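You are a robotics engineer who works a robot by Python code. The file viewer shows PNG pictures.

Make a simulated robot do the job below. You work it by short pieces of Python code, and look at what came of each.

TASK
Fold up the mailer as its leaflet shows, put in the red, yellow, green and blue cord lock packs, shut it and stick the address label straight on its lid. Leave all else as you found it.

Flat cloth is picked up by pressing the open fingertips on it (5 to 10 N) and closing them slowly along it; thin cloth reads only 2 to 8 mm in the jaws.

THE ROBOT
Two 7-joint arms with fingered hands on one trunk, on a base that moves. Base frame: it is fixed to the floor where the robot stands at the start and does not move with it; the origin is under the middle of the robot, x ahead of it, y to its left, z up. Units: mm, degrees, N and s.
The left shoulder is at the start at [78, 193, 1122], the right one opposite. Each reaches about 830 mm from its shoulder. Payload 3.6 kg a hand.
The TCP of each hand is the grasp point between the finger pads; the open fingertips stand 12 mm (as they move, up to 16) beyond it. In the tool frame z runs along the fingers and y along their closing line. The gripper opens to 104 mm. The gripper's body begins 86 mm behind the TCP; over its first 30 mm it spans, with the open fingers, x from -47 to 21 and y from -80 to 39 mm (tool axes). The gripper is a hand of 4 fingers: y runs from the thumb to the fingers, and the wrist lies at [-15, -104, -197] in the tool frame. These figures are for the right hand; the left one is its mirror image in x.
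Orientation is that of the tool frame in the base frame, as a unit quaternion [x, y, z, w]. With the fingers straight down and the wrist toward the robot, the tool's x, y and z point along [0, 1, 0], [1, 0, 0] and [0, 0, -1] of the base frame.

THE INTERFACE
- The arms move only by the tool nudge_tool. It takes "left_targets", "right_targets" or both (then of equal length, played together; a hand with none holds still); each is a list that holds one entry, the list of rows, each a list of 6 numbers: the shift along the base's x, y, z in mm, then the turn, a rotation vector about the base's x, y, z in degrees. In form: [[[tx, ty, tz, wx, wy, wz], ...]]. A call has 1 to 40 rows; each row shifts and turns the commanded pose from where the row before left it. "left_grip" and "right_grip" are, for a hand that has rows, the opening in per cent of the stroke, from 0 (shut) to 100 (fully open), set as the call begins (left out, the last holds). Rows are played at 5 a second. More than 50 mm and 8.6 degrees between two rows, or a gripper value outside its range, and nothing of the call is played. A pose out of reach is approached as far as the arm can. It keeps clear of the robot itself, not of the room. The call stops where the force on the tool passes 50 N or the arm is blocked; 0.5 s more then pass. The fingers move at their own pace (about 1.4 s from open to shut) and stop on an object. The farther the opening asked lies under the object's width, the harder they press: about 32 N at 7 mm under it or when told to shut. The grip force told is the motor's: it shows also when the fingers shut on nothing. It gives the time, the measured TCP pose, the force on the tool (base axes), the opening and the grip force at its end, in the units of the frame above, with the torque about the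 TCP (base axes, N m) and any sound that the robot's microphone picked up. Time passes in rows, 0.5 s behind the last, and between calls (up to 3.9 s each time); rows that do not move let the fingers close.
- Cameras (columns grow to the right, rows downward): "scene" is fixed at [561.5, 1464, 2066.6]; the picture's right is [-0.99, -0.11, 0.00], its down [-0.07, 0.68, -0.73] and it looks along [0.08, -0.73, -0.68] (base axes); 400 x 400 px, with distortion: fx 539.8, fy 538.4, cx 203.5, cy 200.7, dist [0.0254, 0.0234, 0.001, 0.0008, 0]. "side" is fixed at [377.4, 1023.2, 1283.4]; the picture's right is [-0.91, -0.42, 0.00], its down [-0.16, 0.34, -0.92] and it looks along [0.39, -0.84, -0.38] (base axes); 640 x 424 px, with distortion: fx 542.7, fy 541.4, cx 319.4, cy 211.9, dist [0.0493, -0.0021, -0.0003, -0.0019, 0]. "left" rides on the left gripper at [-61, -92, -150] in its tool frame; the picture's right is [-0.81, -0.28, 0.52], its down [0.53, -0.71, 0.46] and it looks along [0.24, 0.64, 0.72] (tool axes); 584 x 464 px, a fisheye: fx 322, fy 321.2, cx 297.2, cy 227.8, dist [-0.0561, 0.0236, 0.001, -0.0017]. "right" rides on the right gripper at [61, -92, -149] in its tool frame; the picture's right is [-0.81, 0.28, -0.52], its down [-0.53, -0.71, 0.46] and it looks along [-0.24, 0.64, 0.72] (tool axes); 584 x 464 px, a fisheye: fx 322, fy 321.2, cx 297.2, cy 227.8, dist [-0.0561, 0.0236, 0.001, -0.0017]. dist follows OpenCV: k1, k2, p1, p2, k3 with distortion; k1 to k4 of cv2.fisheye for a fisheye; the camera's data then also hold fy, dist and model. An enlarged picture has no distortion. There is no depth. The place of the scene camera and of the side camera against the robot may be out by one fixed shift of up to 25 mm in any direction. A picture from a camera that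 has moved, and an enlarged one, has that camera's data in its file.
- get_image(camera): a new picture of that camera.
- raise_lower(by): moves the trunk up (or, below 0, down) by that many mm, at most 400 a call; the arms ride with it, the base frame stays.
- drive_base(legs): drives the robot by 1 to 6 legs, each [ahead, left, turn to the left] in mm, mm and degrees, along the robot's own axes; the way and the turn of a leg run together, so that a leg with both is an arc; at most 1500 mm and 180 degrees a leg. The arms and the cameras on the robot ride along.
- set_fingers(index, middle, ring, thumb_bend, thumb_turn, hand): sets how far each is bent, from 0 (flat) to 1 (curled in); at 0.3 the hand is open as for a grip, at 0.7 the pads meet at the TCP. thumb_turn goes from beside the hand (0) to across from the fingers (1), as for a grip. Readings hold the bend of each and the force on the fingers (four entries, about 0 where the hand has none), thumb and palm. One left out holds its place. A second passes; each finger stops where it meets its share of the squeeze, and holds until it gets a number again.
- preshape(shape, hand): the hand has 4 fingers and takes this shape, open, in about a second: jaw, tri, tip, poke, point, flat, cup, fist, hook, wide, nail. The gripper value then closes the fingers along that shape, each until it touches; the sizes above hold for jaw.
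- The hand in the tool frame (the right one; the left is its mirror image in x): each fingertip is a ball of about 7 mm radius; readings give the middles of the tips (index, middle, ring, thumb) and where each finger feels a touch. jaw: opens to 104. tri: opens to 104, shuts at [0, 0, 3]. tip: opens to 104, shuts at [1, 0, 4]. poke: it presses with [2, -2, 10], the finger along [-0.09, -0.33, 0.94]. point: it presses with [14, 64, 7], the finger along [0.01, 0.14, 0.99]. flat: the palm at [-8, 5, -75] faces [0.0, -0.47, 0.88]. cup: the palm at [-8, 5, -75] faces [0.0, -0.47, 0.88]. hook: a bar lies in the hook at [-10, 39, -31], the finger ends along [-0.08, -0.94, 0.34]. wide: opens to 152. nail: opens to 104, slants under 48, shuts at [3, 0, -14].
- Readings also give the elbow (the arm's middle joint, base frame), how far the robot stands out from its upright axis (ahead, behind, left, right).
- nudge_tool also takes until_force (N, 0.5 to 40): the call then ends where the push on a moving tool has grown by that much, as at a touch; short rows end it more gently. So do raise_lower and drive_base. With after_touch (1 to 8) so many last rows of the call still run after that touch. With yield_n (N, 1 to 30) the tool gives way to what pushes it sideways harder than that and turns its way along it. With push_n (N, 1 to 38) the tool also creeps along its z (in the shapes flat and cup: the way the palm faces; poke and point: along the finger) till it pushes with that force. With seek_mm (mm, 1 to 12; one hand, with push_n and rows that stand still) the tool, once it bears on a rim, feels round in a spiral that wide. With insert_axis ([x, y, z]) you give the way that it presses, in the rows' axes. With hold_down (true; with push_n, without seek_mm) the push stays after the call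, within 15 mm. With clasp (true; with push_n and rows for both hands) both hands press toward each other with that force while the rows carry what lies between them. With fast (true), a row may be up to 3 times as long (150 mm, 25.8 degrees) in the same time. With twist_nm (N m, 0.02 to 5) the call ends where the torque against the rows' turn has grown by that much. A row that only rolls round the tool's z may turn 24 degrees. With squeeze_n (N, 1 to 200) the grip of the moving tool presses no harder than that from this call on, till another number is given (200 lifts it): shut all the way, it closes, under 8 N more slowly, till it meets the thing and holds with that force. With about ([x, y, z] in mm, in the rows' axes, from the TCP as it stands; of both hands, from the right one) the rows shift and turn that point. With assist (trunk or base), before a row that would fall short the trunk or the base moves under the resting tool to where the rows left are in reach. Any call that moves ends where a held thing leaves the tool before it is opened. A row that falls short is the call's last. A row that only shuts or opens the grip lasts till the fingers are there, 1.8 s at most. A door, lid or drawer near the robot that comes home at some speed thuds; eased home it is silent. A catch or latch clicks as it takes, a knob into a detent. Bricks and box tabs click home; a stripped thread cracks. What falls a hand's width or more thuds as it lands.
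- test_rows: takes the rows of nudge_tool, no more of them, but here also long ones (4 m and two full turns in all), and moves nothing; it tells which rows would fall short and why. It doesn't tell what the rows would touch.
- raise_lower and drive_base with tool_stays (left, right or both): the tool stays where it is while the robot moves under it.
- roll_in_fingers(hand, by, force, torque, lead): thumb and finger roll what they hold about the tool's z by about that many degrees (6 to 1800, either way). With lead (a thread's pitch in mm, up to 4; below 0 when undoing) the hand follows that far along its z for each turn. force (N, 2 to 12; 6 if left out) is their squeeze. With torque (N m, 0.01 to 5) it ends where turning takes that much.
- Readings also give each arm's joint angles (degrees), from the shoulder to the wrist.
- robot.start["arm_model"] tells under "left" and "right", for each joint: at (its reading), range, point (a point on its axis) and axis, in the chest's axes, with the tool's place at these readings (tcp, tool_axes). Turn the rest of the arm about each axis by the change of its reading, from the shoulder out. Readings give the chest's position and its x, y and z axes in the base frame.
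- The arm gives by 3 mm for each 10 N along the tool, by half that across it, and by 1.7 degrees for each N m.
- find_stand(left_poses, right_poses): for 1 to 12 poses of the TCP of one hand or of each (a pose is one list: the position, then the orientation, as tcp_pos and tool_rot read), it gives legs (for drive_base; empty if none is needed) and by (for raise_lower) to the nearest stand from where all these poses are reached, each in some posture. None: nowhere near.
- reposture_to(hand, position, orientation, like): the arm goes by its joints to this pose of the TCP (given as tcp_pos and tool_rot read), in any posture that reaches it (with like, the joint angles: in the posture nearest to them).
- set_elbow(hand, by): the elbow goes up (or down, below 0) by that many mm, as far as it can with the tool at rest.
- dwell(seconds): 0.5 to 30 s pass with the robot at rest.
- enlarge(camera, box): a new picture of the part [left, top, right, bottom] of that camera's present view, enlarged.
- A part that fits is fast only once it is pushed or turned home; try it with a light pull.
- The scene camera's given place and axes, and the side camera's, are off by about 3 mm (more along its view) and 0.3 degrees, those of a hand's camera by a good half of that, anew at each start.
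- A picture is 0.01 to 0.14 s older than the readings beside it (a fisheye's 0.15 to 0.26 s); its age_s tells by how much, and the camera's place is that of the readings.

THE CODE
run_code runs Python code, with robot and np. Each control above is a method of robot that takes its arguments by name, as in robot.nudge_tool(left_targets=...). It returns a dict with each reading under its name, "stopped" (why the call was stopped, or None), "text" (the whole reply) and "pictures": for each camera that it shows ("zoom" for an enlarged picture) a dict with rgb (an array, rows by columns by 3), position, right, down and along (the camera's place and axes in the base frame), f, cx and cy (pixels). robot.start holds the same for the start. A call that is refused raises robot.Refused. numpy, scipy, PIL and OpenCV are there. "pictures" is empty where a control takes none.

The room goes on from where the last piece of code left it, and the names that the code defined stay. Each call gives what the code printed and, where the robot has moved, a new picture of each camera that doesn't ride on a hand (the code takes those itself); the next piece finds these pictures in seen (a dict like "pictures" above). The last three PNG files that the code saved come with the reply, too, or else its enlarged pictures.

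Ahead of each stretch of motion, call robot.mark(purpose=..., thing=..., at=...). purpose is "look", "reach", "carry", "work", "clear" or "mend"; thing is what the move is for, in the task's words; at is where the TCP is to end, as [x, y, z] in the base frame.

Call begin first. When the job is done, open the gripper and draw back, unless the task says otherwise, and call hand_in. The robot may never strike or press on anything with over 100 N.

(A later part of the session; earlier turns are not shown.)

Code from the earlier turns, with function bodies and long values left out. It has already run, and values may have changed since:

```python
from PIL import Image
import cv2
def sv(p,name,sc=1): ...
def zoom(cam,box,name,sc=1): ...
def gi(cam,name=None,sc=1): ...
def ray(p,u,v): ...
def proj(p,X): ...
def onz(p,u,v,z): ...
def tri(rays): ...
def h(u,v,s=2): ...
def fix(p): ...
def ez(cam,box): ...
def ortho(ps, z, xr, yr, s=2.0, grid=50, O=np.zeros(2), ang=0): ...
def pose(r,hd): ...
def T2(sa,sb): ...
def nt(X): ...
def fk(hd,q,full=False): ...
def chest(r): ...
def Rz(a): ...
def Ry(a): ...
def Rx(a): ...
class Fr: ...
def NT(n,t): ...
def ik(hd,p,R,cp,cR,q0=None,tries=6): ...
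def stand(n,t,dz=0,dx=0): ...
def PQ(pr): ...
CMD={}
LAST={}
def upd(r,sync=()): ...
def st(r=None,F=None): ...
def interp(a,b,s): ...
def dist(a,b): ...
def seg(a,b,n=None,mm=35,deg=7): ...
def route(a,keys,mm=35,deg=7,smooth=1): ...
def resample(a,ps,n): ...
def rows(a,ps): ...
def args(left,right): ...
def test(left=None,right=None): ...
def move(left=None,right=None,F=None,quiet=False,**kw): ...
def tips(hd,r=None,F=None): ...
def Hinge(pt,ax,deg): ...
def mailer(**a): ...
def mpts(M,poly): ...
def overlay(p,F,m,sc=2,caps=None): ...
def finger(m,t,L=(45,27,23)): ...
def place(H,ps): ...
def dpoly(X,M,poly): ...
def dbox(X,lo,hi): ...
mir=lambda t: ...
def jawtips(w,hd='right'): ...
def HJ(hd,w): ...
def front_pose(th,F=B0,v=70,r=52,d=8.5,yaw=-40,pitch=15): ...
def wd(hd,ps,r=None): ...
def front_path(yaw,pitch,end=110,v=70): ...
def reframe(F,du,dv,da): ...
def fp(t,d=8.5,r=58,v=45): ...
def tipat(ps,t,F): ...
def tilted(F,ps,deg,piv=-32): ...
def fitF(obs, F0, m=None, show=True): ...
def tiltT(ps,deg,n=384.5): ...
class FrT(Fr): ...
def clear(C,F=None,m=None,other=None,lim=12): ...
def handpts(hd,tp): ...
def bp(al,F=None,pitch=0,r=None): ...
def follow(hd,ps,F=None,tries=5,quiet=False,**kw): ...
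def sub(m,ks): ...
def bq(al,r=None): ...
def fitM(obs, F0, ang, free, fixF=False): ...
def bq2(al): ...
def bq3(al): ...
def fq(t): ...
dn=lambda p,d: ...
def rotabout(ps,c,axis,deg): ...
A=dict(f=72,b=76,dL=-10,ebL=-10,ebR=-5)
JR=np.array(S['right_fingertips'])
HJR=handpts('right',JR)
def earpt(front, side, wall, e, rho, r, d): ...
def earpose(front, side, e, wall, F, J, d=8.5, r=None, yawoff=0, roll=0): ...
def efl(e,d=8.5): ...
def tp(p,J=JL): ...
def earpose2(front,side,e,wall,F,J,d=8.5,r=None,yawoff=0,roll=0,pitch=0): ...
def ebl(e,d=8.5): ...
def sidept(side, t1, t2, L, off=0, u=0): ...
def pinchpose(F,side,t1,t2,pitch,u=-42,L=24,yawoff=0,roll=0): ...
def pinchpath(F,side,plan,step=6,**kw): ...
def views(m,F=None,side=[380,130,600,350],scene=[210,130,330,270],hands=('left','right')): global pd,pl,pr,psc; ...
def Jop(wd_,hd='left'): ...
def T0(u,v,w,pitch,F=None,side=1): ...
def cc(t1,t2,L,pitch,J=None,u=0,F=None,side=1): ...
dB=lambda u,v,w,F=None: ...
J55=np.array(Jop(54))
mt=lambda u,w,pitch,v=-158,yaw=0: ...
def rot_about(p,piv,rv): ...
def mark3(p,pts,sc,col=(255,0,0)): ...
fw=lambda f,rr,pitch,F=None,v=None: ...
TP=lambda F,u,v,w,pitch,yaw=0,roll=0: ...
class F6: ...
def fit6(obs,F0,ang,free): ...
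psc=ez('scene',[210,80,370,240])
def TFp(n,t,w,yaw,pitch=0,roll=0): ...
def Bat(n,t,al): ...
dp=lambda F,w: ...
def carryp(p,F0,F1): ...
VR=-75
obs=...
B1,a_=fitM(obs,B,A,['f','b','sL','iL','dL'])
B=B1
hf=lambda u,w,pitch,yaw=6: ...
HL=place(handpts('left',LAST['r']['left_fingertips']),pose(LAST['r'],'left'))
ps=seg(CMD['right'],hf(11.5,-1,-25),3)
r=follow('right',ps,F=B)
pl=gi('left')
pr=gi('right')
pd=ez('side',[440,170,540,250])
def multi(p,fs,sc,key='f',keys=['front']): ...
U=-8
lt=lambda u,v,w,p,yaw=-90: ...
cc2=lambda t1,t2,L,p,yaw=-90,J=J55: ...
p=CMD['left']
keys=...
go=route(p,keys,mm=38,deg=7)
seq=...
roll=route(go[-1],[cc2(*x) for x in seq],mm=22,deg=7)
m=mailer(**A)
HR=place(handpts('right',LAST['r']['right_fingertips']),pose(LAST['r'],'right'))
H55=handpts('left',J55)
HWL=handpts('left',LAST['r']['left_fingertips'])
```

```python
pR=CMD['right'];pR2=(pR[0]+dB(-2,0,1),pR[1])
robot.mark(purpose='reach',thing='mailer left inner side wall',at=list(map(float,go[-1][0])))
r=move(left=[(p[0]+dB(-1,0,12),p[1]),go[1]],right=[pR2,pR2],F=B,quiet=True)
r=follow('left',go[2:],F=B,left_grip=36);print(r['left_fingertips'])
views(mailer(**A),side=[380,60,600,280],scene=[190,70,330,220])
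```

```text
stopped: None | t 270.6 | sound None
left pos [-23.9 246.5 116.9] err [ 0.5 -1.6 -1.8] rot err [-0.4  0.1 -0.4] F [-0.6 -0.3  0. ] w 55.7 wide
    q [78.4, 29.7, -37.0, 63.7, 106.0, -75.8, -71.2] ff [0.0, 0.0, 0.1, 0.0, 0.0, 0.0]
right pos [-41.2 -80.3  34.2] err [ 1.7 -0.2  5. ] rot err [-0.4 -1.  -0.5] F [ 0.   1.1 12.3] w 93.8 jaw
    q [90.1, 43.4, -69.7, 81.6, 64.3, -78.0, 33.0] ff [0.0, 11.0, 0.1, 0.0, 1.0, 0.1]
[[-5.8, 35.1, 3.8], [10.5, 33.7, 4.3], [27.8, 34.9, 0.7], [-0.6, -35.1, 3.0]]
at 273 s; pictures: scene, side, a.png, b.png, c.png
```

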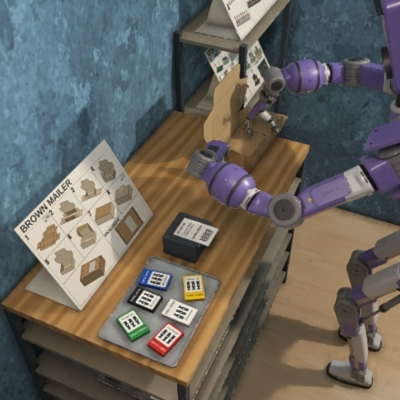

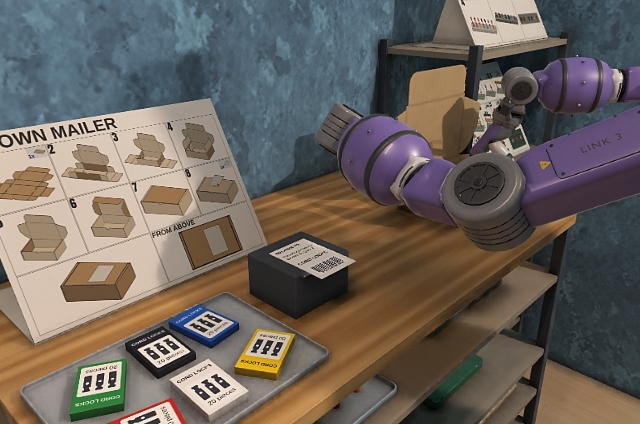

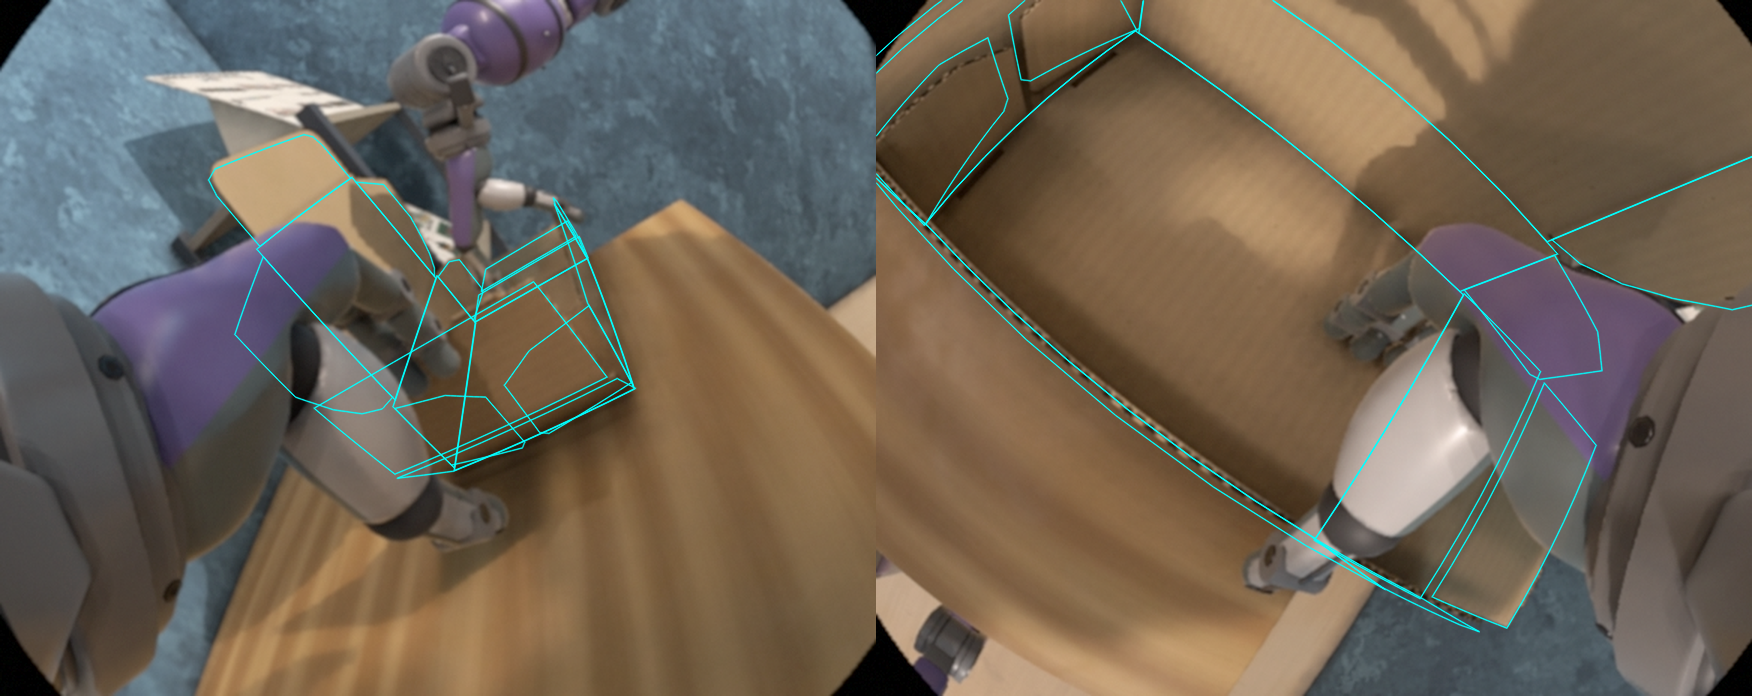

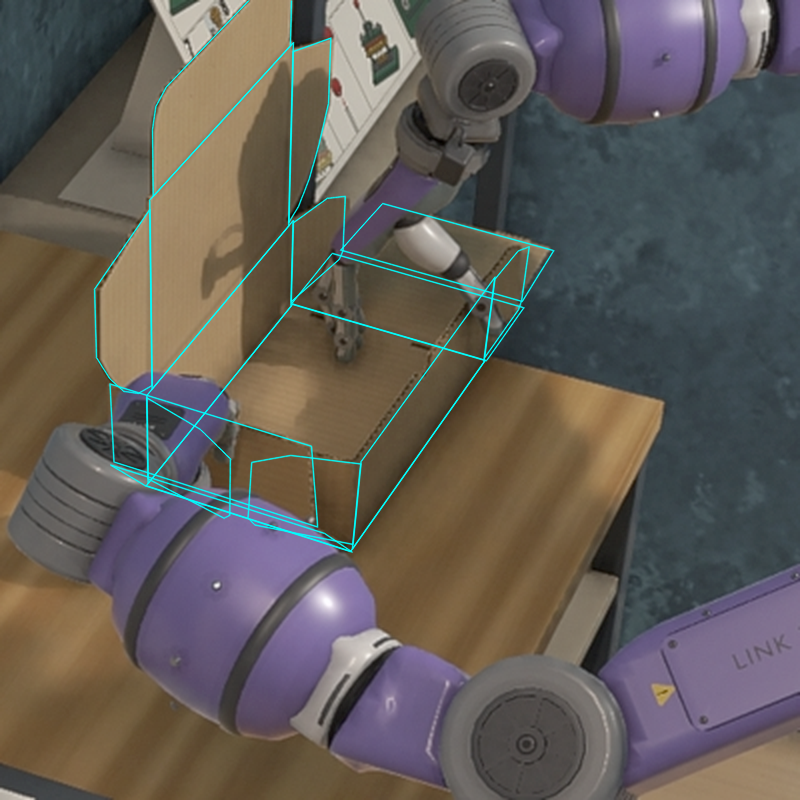

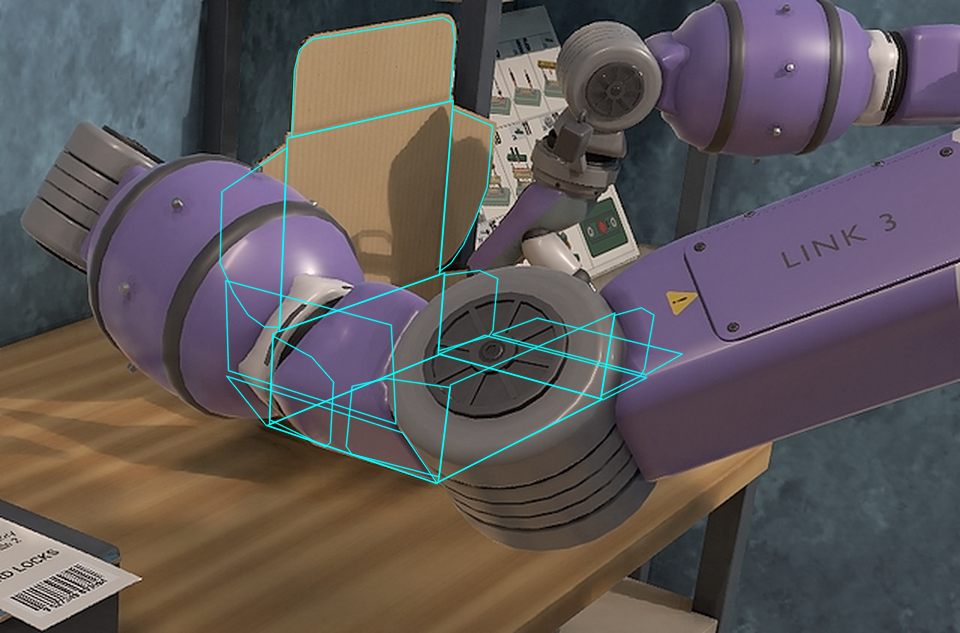

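```python
import inspect
print(A, B.__dict__)
views(mailer(**A),B)
```

```text
{'f': 89, 'b': np.float64(88.57088684589408), 'dL': np.float64(-5.786017872259022), 'ebL': 76, 'ebR': 8, 'efL': 79, 'sL': np.float64(46.19034867155517), 'iL': np.float64(34.510209496769036)} {'o': array([ 573.8, -171.6,  823.8]), 'a': np.float64(-21.221115117723464), 'R': Rotation.from_matrix(array([[ 0.9,  0.4,  0. ],
                            [-0.4,  0.9, -0. ],
                            [-0. ,  0. ,  1. ]]))}
at 276 s; pictures: a.png, b.png, c.png
```

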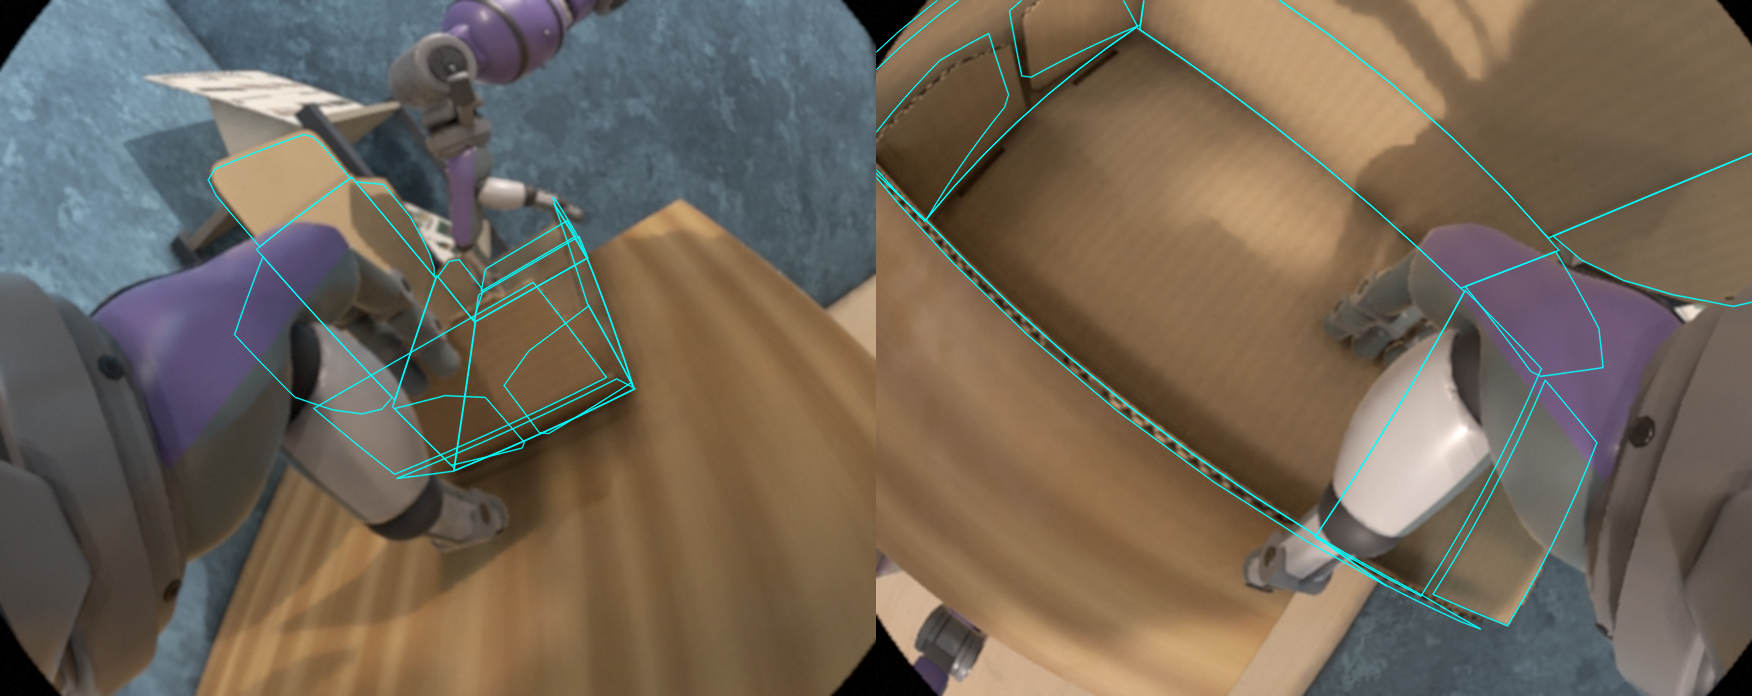

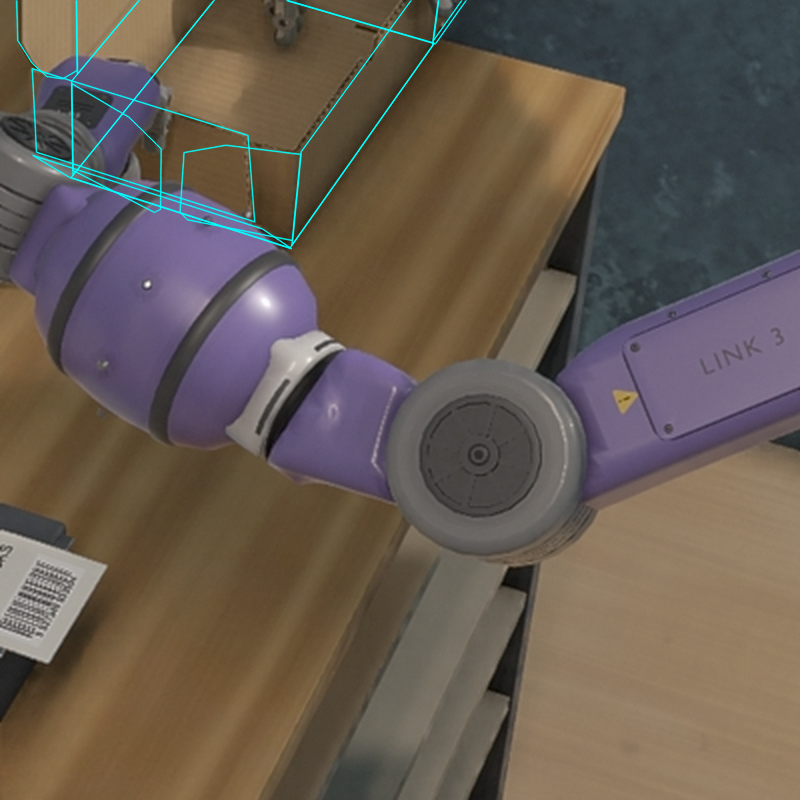

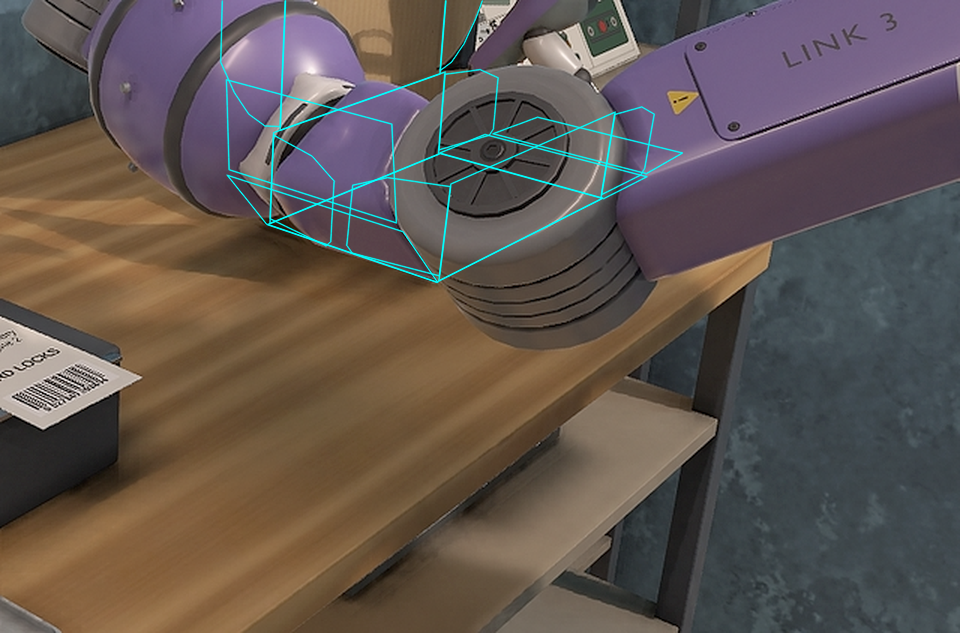

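```python
st(F=B)
for p in [CMD['left']]+roll:
    print(np.round(B.inv(p[0]+p[1].apply(np.array(J55)))[[1,3]],0).tolist(), np.round(B.R.inv().apply(p[1].apply([0,0,1])),2))
print(J55)
print(robot.test_rows(**args(roll,None)[0])['text'])
```

```text
stopped: None | t 270.6 | sound None
left pos [-23.9 246.5 116.9] err [ 0.5 -1.6 -1.8] rot err [-0.4  0.1 -0.4] F [-0.6 -0.3  0. ] w 55.7 wide
    q [78.4, 29.7, -37.0, 63.7, 106.0, -75.8, -71.2] ff [0.0, 0.0, 0.1, 0.0, 0.0, 0.0]
right pos [-41.2 -80.3  34.2] err [ 1.7 -0.2  5. ] rot err [-0.4 -1.  -0.5] F [ 0.   1.1 12.3] w 93.8 jaw
    q [90.1, 43.4, -69.7, 81.6, 64.3, -78.0, 33.0] ff [0.0, 11.0, 0.1, 0.0, 1.0, 0.1]
[[-8.0, 218.0, 130.0], [-30.0, 278.0, 100.0]] [ 0.1 -0.4 -0.9]
[[-8.0, 201.0, 126.0], [-29.0, 260.0, 95.0]] [ 0.1 -0.5 -0.9]
[[-8.0, 183.0, 124.0], [-28.0, 242.0, 92.0]] [ 0.1 -0.5 -0.9]
[[-8.0, 164.0, 127.0], [-26.0, 223.0, 93.0]] [ 0.1 -0.5 -0.9]
[[-8.0, 144.0, 130.0], [-25.0, 203.0, 96.0]] [ 0.  -0.5 -0.9]
[[-8.0, 123.0, 129.0], [-23.0, 182.0, 95.0]] [ 0.  -0.5 -0.9]
[[-8.0, 104.0, 125.0], [-22.0, 164.0, 91.0]] [ 0.  -0.5 -0.9]
[[-8.0, 89.0, 119.0], [-21.0, 149.0, 85.0]] [ 0.  -0.5 -0.9]
[[-8.0, 76.0, 109.0], [-20.0, 138.0, 77.0]] [ 0.  -0.5 -0.9]
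[[-8.0, 69.0, 97.0], [-20.0, 131.0, 66.0]] [ 0.  -0.5 -0.9]
[[-8.0, 66.0, 83.0], [-20.0, 129.0, 56.0]] [ 0.  -0.4 -0.9]
[[-8.0, 66.0, 70.0], [-20.0, 130.0, 46.0]] [ 0.  -0.4 -0.9]
[[-8.0, 66.0, 56.0], [-20.0, 133.0, 35.0]] [ 0.  -0.3 -0.9]
[[ -5.7  34.    3.9]
 [ 11.5  34.    4. ]
 [ 28.4  34.    0.4]
 [ -0.2 -35.3   3.3]]
every row is in reach
left fingertips at the last pose, as now bent (base frame): [[574.0, -101.0, 880.0], [590.0, -106.0, 880.0], [606.0, -113.0, 883.0], [604.0, -41.0, 859.0]]
at 278 s; pictures: scene, side
```

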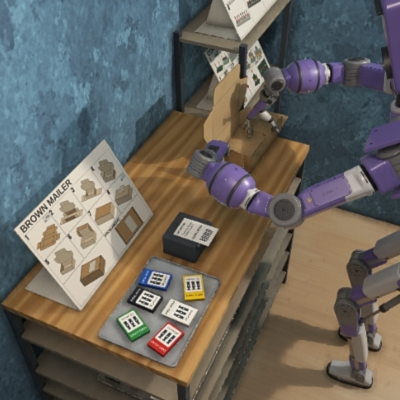

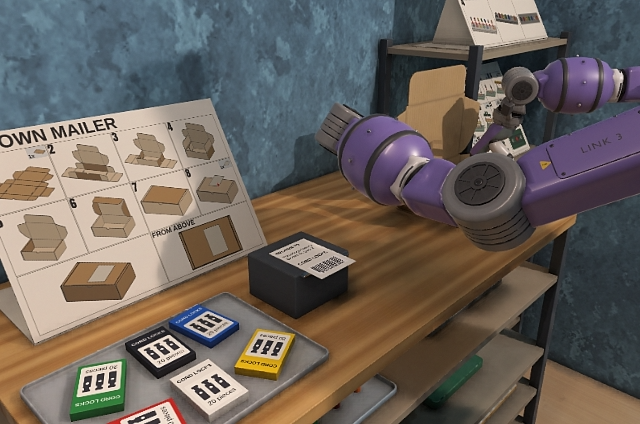

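```python
robot.mark(purpose='work',thing='mailer left side wall',at=list(map(float,roll[-1][0])))
r=follow('left',roll[:9],F=B)
print(tips('left',F=B))
A1=dict(A,sL=90,iL=80)
views(mailer(**A1),B,scene=[200,70,330,200],side=[380,50,600,270])
```

```text
stopped: None | t 281.0 | sound None
left pos [-19.5 100.8  85.5] err [0.1 0.1 0.4] rot err [-0.3  0.1 -0.2] F [0.3 0.9 1.7] w 56.0 wide
    q [83.6, 10.1, -43.5, 48.2, 102.4, -73.7, -78.1] ff [0.0, 1.6, 0.1, 0.0, 0.1, 0.0]
right pos [-42.1 -79.2  33.5] err [1.2 1.2 4.3] rot err [-0.3 -1.  -0.4] F [-3.6 -0.1 11.9] w 93.0 jaw
    q [90.1, 43.6, -69.7, 82.0, 64.3, -78.2, 33.2] ff [0.0, 12.0, 0.1, 0.1, 0.4, 0.0]
[[-25.1  69.1  97.4]
 [ -8.8  68.6  98.1]
 [  8.2  69.3 100.8]
 [-19.9 130.7  66.9]]
at 283 s; pictures: scene, side, a.png, b.png, c.png
```

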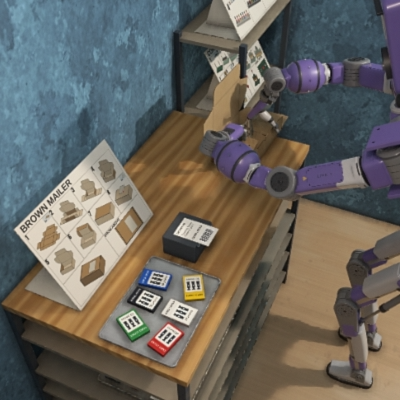

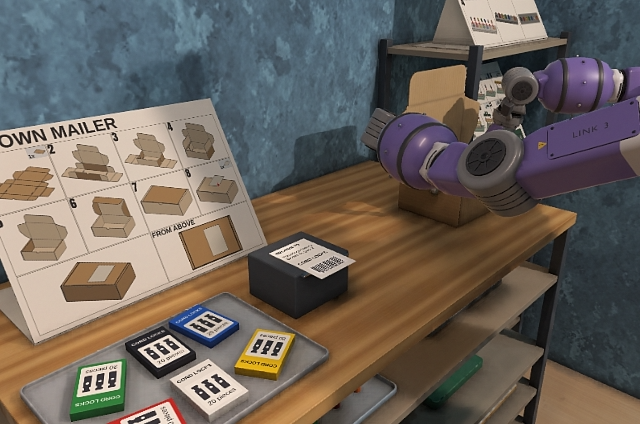

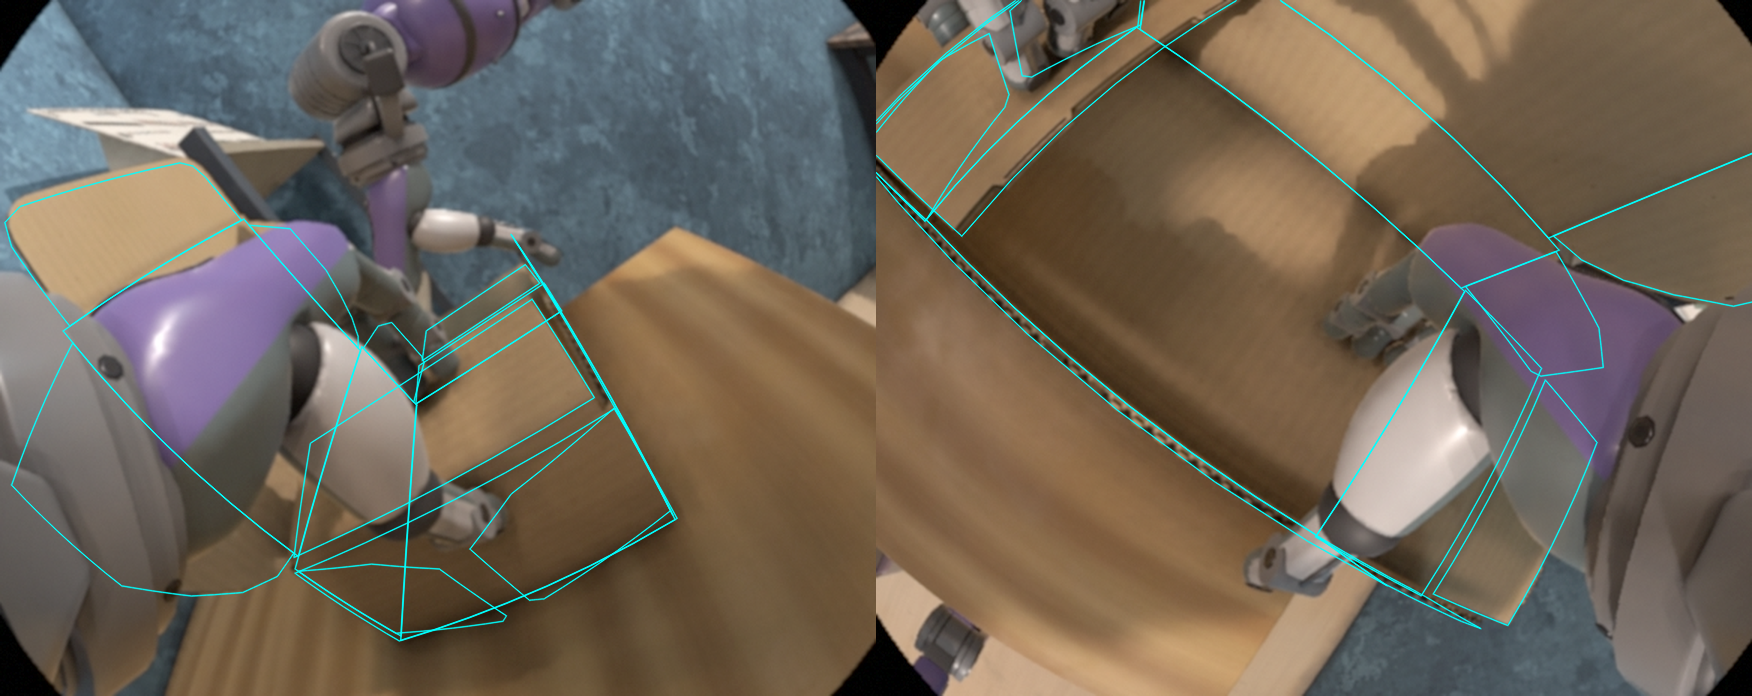

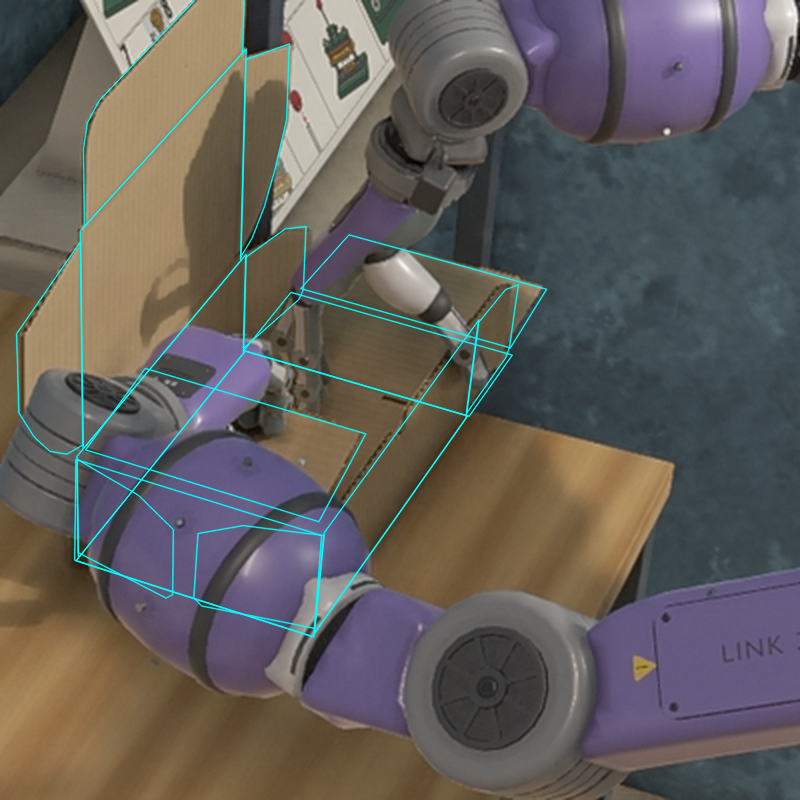

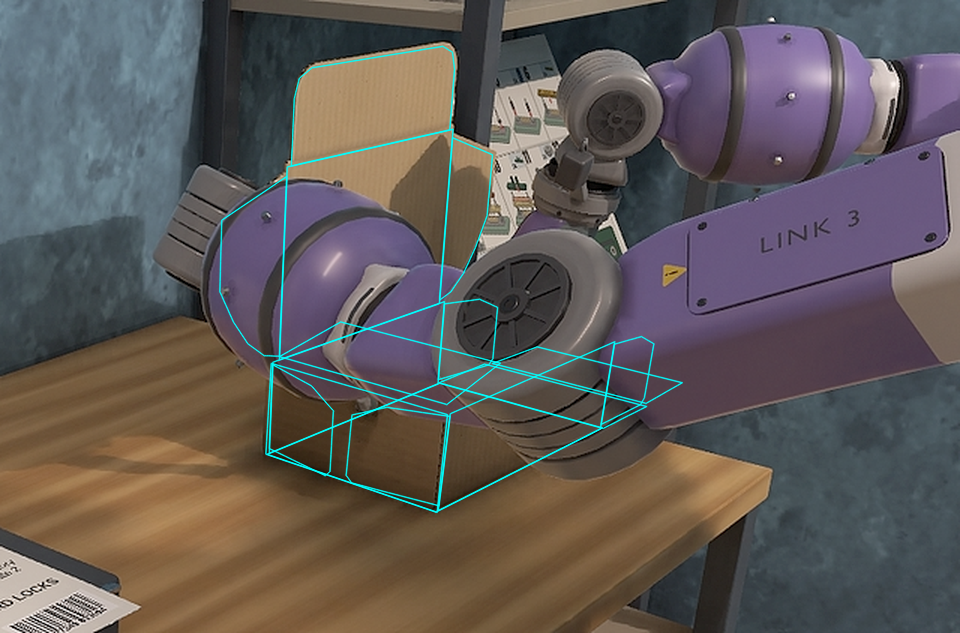

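```python
r=follow('left',roll[9:],F=B)
print(tips('left',F=B))
A1=dict(A,sL=90,iL=122,efL=88,ebL=88)
views(mailer(**A1),B,scene=[200,70,330,200],side=[380,50,600,270])
```

```text
stopped: None | t 286.1 | sound None
left pos [-18.3 100.3  49.1] err [ 1.2 -0.2 -0.2] rot err [-0.1  0.1 -0.4] F [ 1.2 -0.3  1.3] w 55.7 wide
    q [84.9, 7.9, -48.0, 45.2, 96.2, -72.2, -76.6] ff [0.2, 1.3, 0.0, 0.0, 0.0, 0.0]
right pos [-42.1 -79.3  33.6] err [1.2 1.1 4.4] rot err [-0.3 -1.  -0.4] F [-3.2 -0.2 12.2] w 93.8 jaw
    q [90.2, 43.6, -69.7, 82.0, 64.3, -78.2, 33.2] ff [0.0, 11.7, 0.0, 0.0, 0.9, 0.0]
[[-24.   67.1  56. ]
 [ -7.6  66.7  55.8]
 [  9.3  66.7  59.3]
 [-18.2 133.8  34.7]]
at 288 s; pictures: scene, side, a.png, b.png, c.png
```

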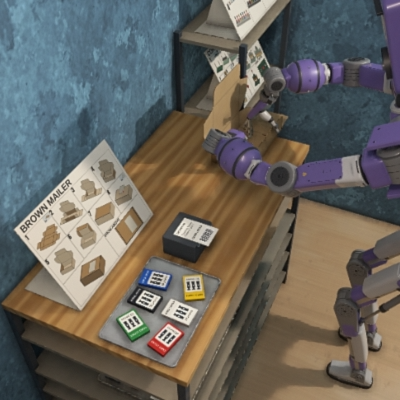

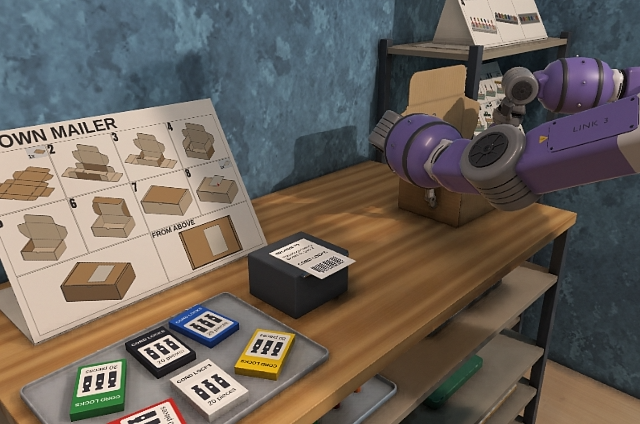

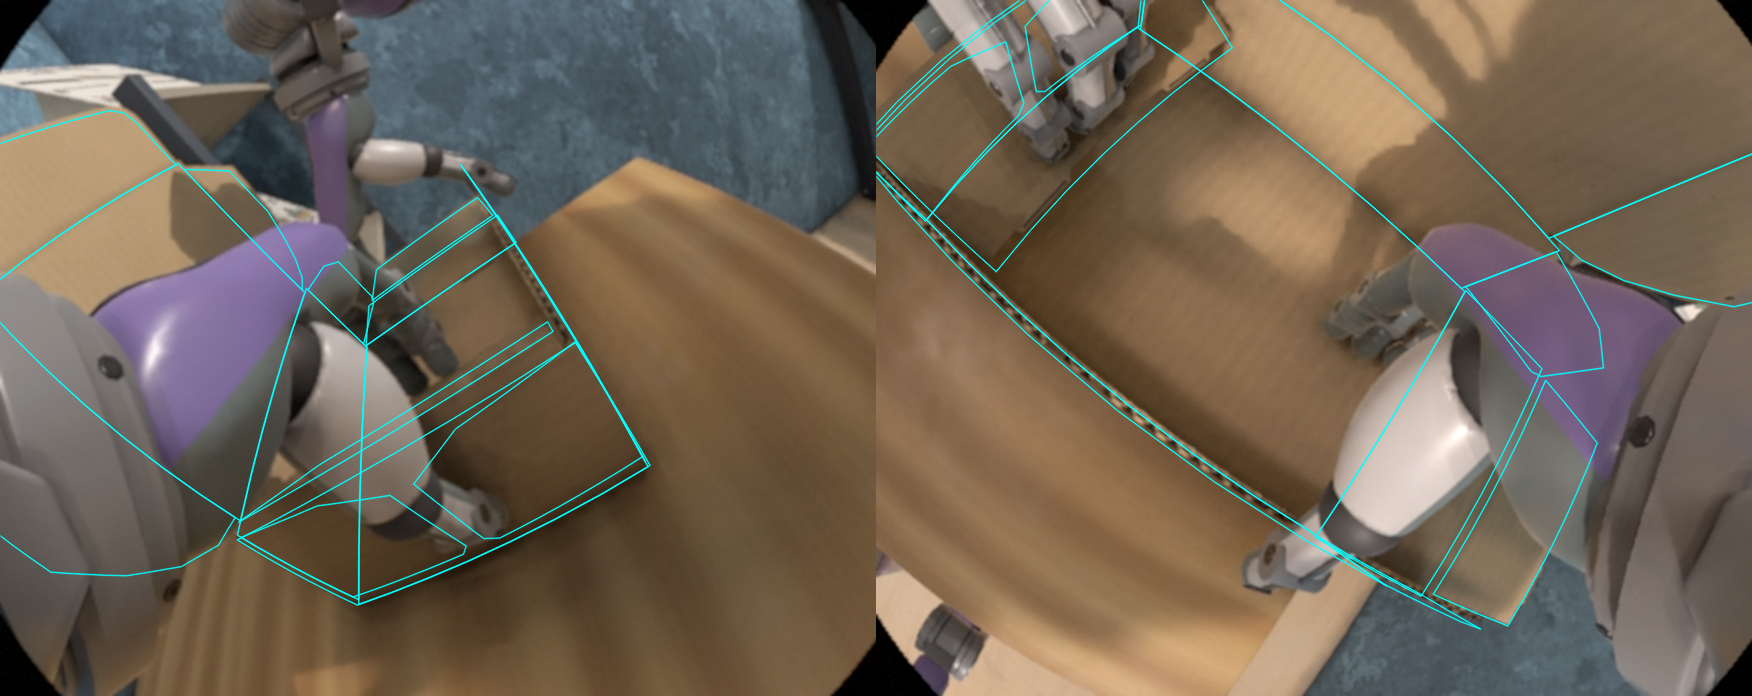

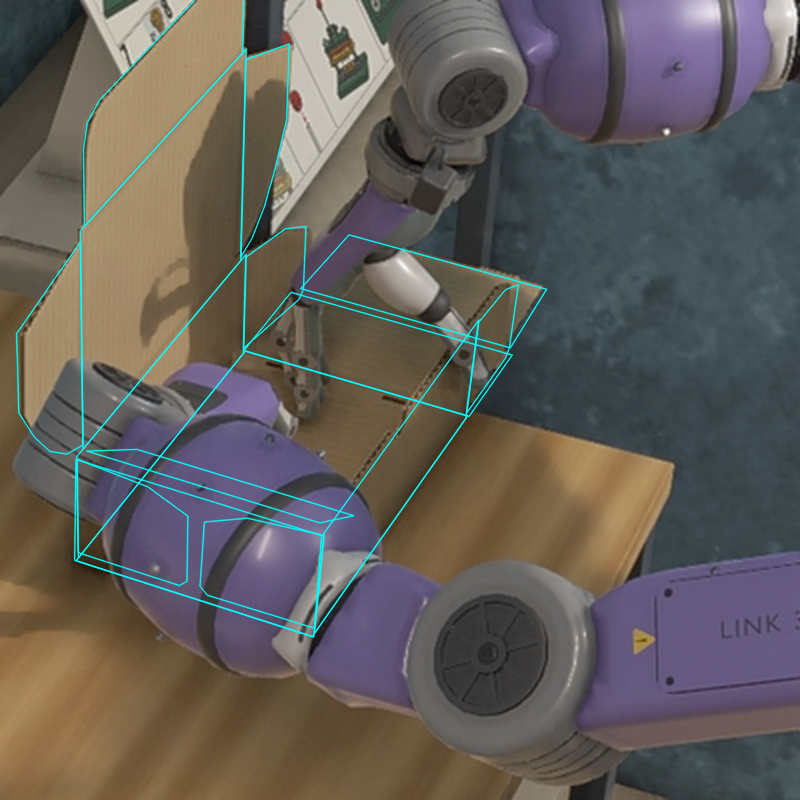

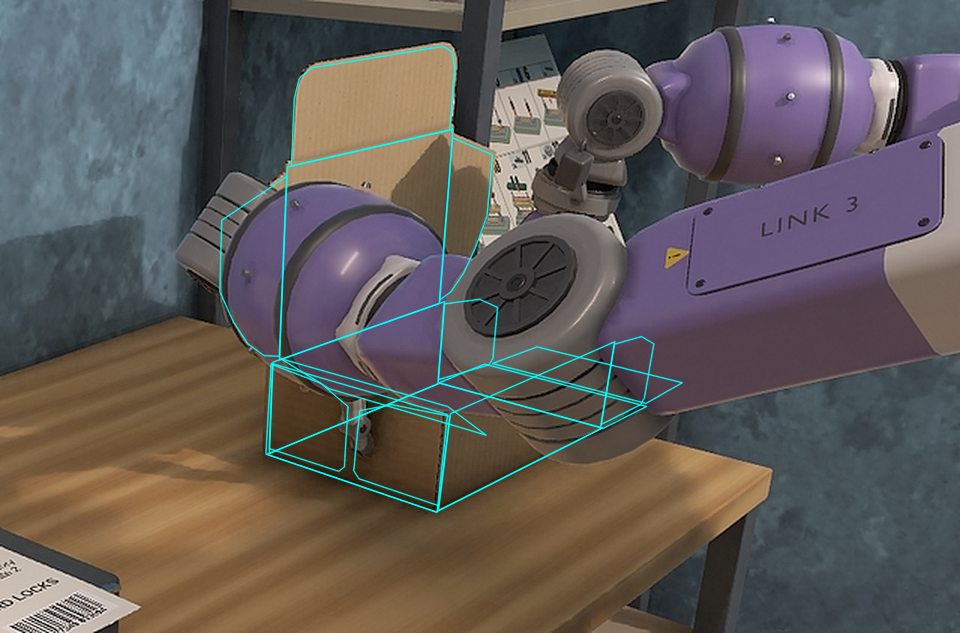

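```python
def clampp(F,side,op,w,pitch,hd='left',u=-19,vth=131.5):
    J=Jop(op,hd)
    return F.pose([u,side*vth,w],-90*side,pitch,0,tip=J[3])
print(Jop(42,'left'))
for op,w,pt in[(42,32,15),(29,30,11),(17,28,8)]:
    p=clampp(B,1,op,w,pt)
    r=move(left=seg(CMD['left'],p,2),left_grip=op/1.52,F=B,quiet=True)
    print(op,r['stopped'],r['left_gripper_width'],B.R.inv().apply(r['left_contact_force']),r['left_finger forces'],tips('left',F=B)[[1,3]].round(0).tolist(),[l for l in r['text'].split('\n') if 'sound' in l.lower() or 'click' in l.lower()])
    if max(r['left_finger forces'])>8:break
st(F=B)
A1=dict(A,sL=90,iL=170,efL=88,ebL=88)
views(mailer(**A1),B,scene=[200,70,330,200],side=[380,50,600,270])
```

```text
[[ -5.7  28.    3.9]
 [ 11.5  28.    4. ]
 [ 28.4  28.    0.4]
 [ -0.2 -29.3   3.3]]
42 None 47.0 [-0.   0.9 -0.1] [1.2, 0.3, 0.1, 0.0, 2.6, 0.0] [[-9.0, 73.0, 49.0], [-19.0, 131.0, 34.0]] []
29 None 27.3 [0.8 3.6 1.1] [3.5, 1.4, 0.0, 0.1, 9.7, 0.0] [[-8.0, 93.0, 39.0], [-19.0, 128.0, 32.0]] []
stopped: None | t 292.5 | sound None
left pos [-19.1 112.2  38.2] err [0.6 2.4 0.6] rot err [ 0.   0.1 -0.1] F [0.8 3.6 1.1] w 27.3 wide
    q [87.2, 8.4, -53.9, 45.1, 93.9, -71.5, -73.2] ff [3.5, 1.4, 0.0, 0.1, 9.7, 0.0]
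right pos [-42.1 -79.2  33.7] err [1.3 1.2 4.5] rot err [-0.5 -1.1 -0.4] F [-3.  -0.3 14. ] w 93.8 jaw
    q [90.0, 43.5, -69.7, 81.9, 64.2, -78.1, 33.2] ff [0.0, 12.8, 0.0, 0.0, 0.7, 0.0]
at 295 s; pictures: scene, side, a.png, b.png, c.png
```

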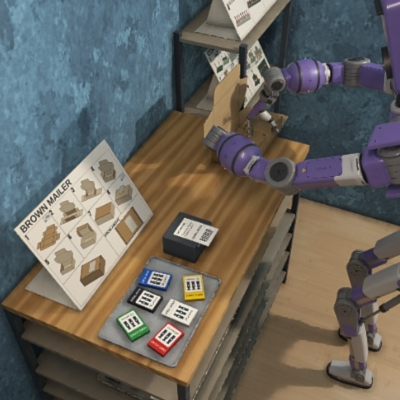

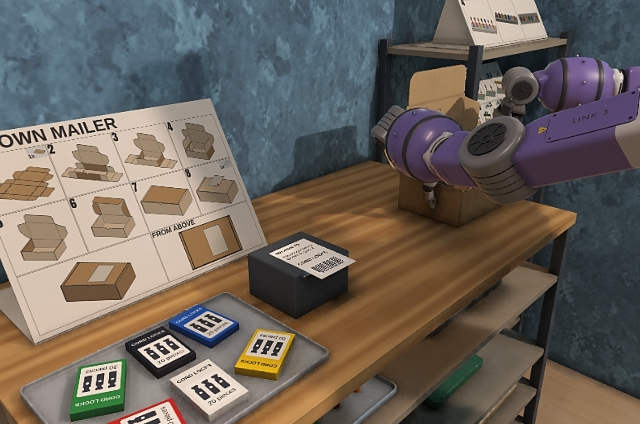

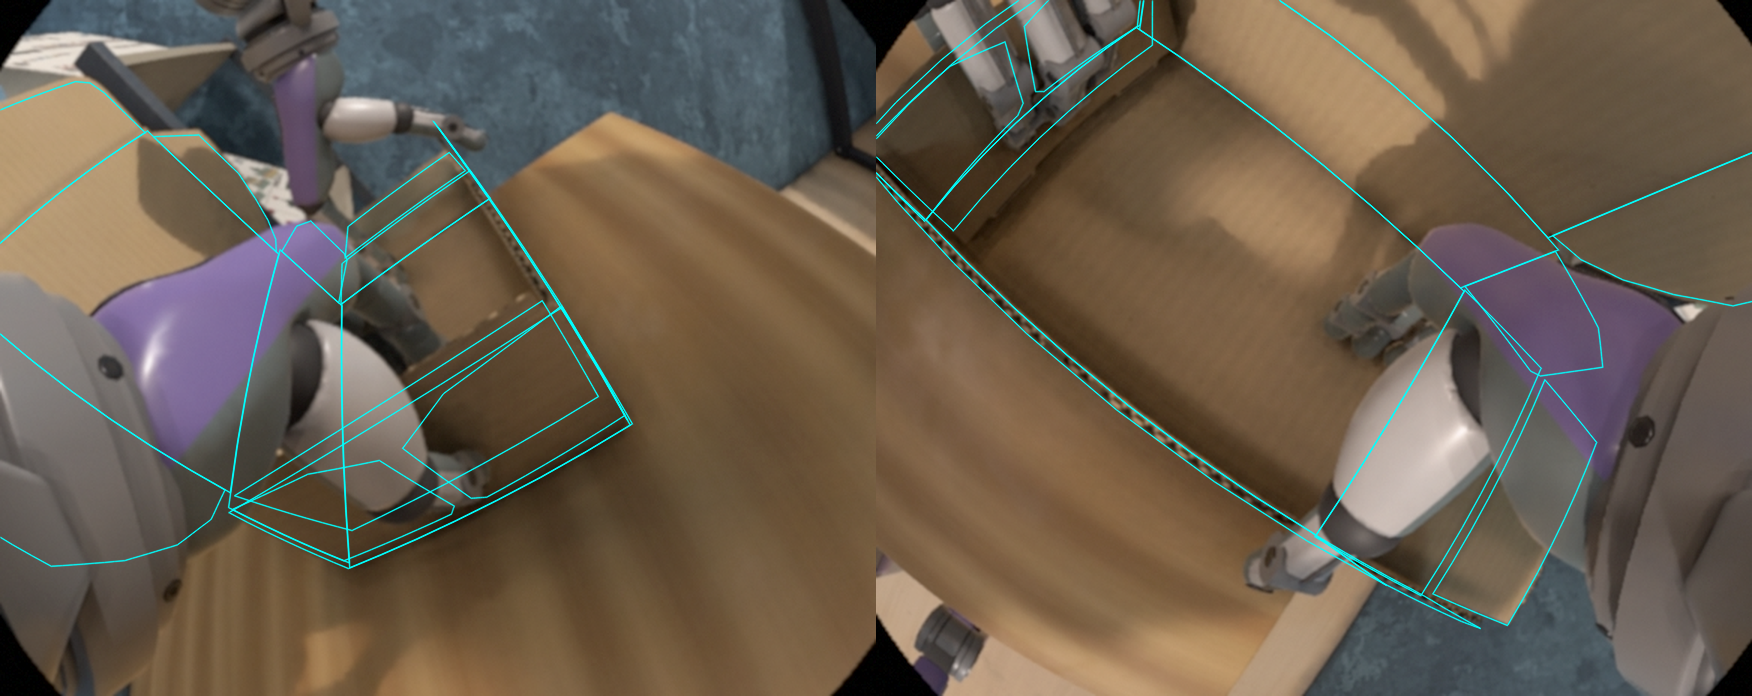

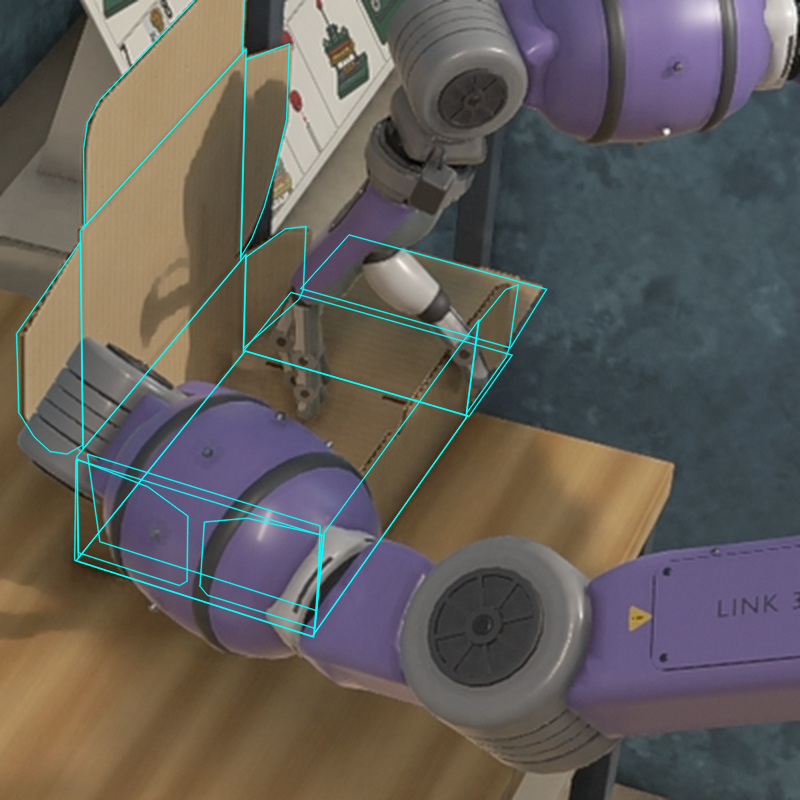

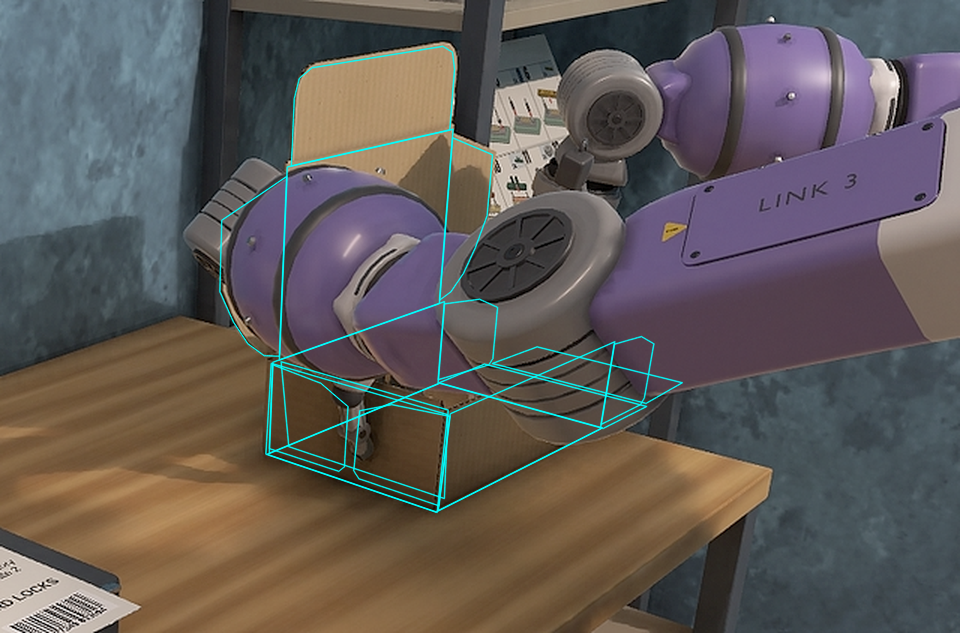

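```python
def snd(r):return [l for l in r['text'].split('\n') if any(k in l.lower() for k in('sound','click','heard','thud','microph'))]
def brief(r,hd='left',F=None):
    F=F or B
    print(r['stopped'],'w',r[hd+'_gripper_width'],'F',F.R.inv().apply(r[hd+'_contact_force']).round(1),'ff',r[hd+'_finger forces'],tips(hd,r,F).round(0).tolist(),snd(r))
p=B.pose([-19,116,33],-90,7,0)
r=move(left=seg(CMD['left'],p,2),left_grip=18/1.52,F=B,quiet=True);brief(r)
if max(r['left_finger forces'])<14:
    p=B.pose([-19,119,30],-90,4,0)
    r=move(left=seg(CMD['left'],p,2)+[p],left_grip=0,squeeze_n=16,F=B,quiet=True);brief(r)
st(F=B)
A1=dict(A,sL=90,iL=180,efL=90,ebL=90)
views(mailer(**A1),B,scene=[200,70,330,200],side=[380,50,600,270])
```

```text
None w 22.3 F [0.1 1.7 0.1] ff [10.9, 5.1, 0.3, 0.1, 19.0, 0.0] [[-27.0, 99.0, 32.0], [-9.0, 101.0, 32.0], [7.0, 100.0, 35.0], [-20.0, 128.0, 30.0]] []
stopped: None | t 297.4 | sound None
left pos [-19.8 117.   32.3] err [-0.3  1.2 -0.7] rot err [ 0.   0.1 -0. ] F [0.1 1.7 0.1] w 22.3 wide
    q [88.0, 8.2, -55.8, 45.4, 91.5, -71.8, -71.2] ff [10.9, 5.1, 0.3, 0.1, 19.0, 0.0]
right pos [-41.9 -78.9  33.5] err [1.5 1.4 4.3] rot err [-0.3 -1.  -0.4] F [-2.7  0.7 12.6] w 93.9 jaw
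    q [90.0, 43.5, -69.7, 81.9, 64.3, -78.0, 33.1] ff [0.1, 12.1, 0.0, 0.1, 0.6, 0.0]
at 299 s; pictures: scene, side, a.png, b.png, c.png
```

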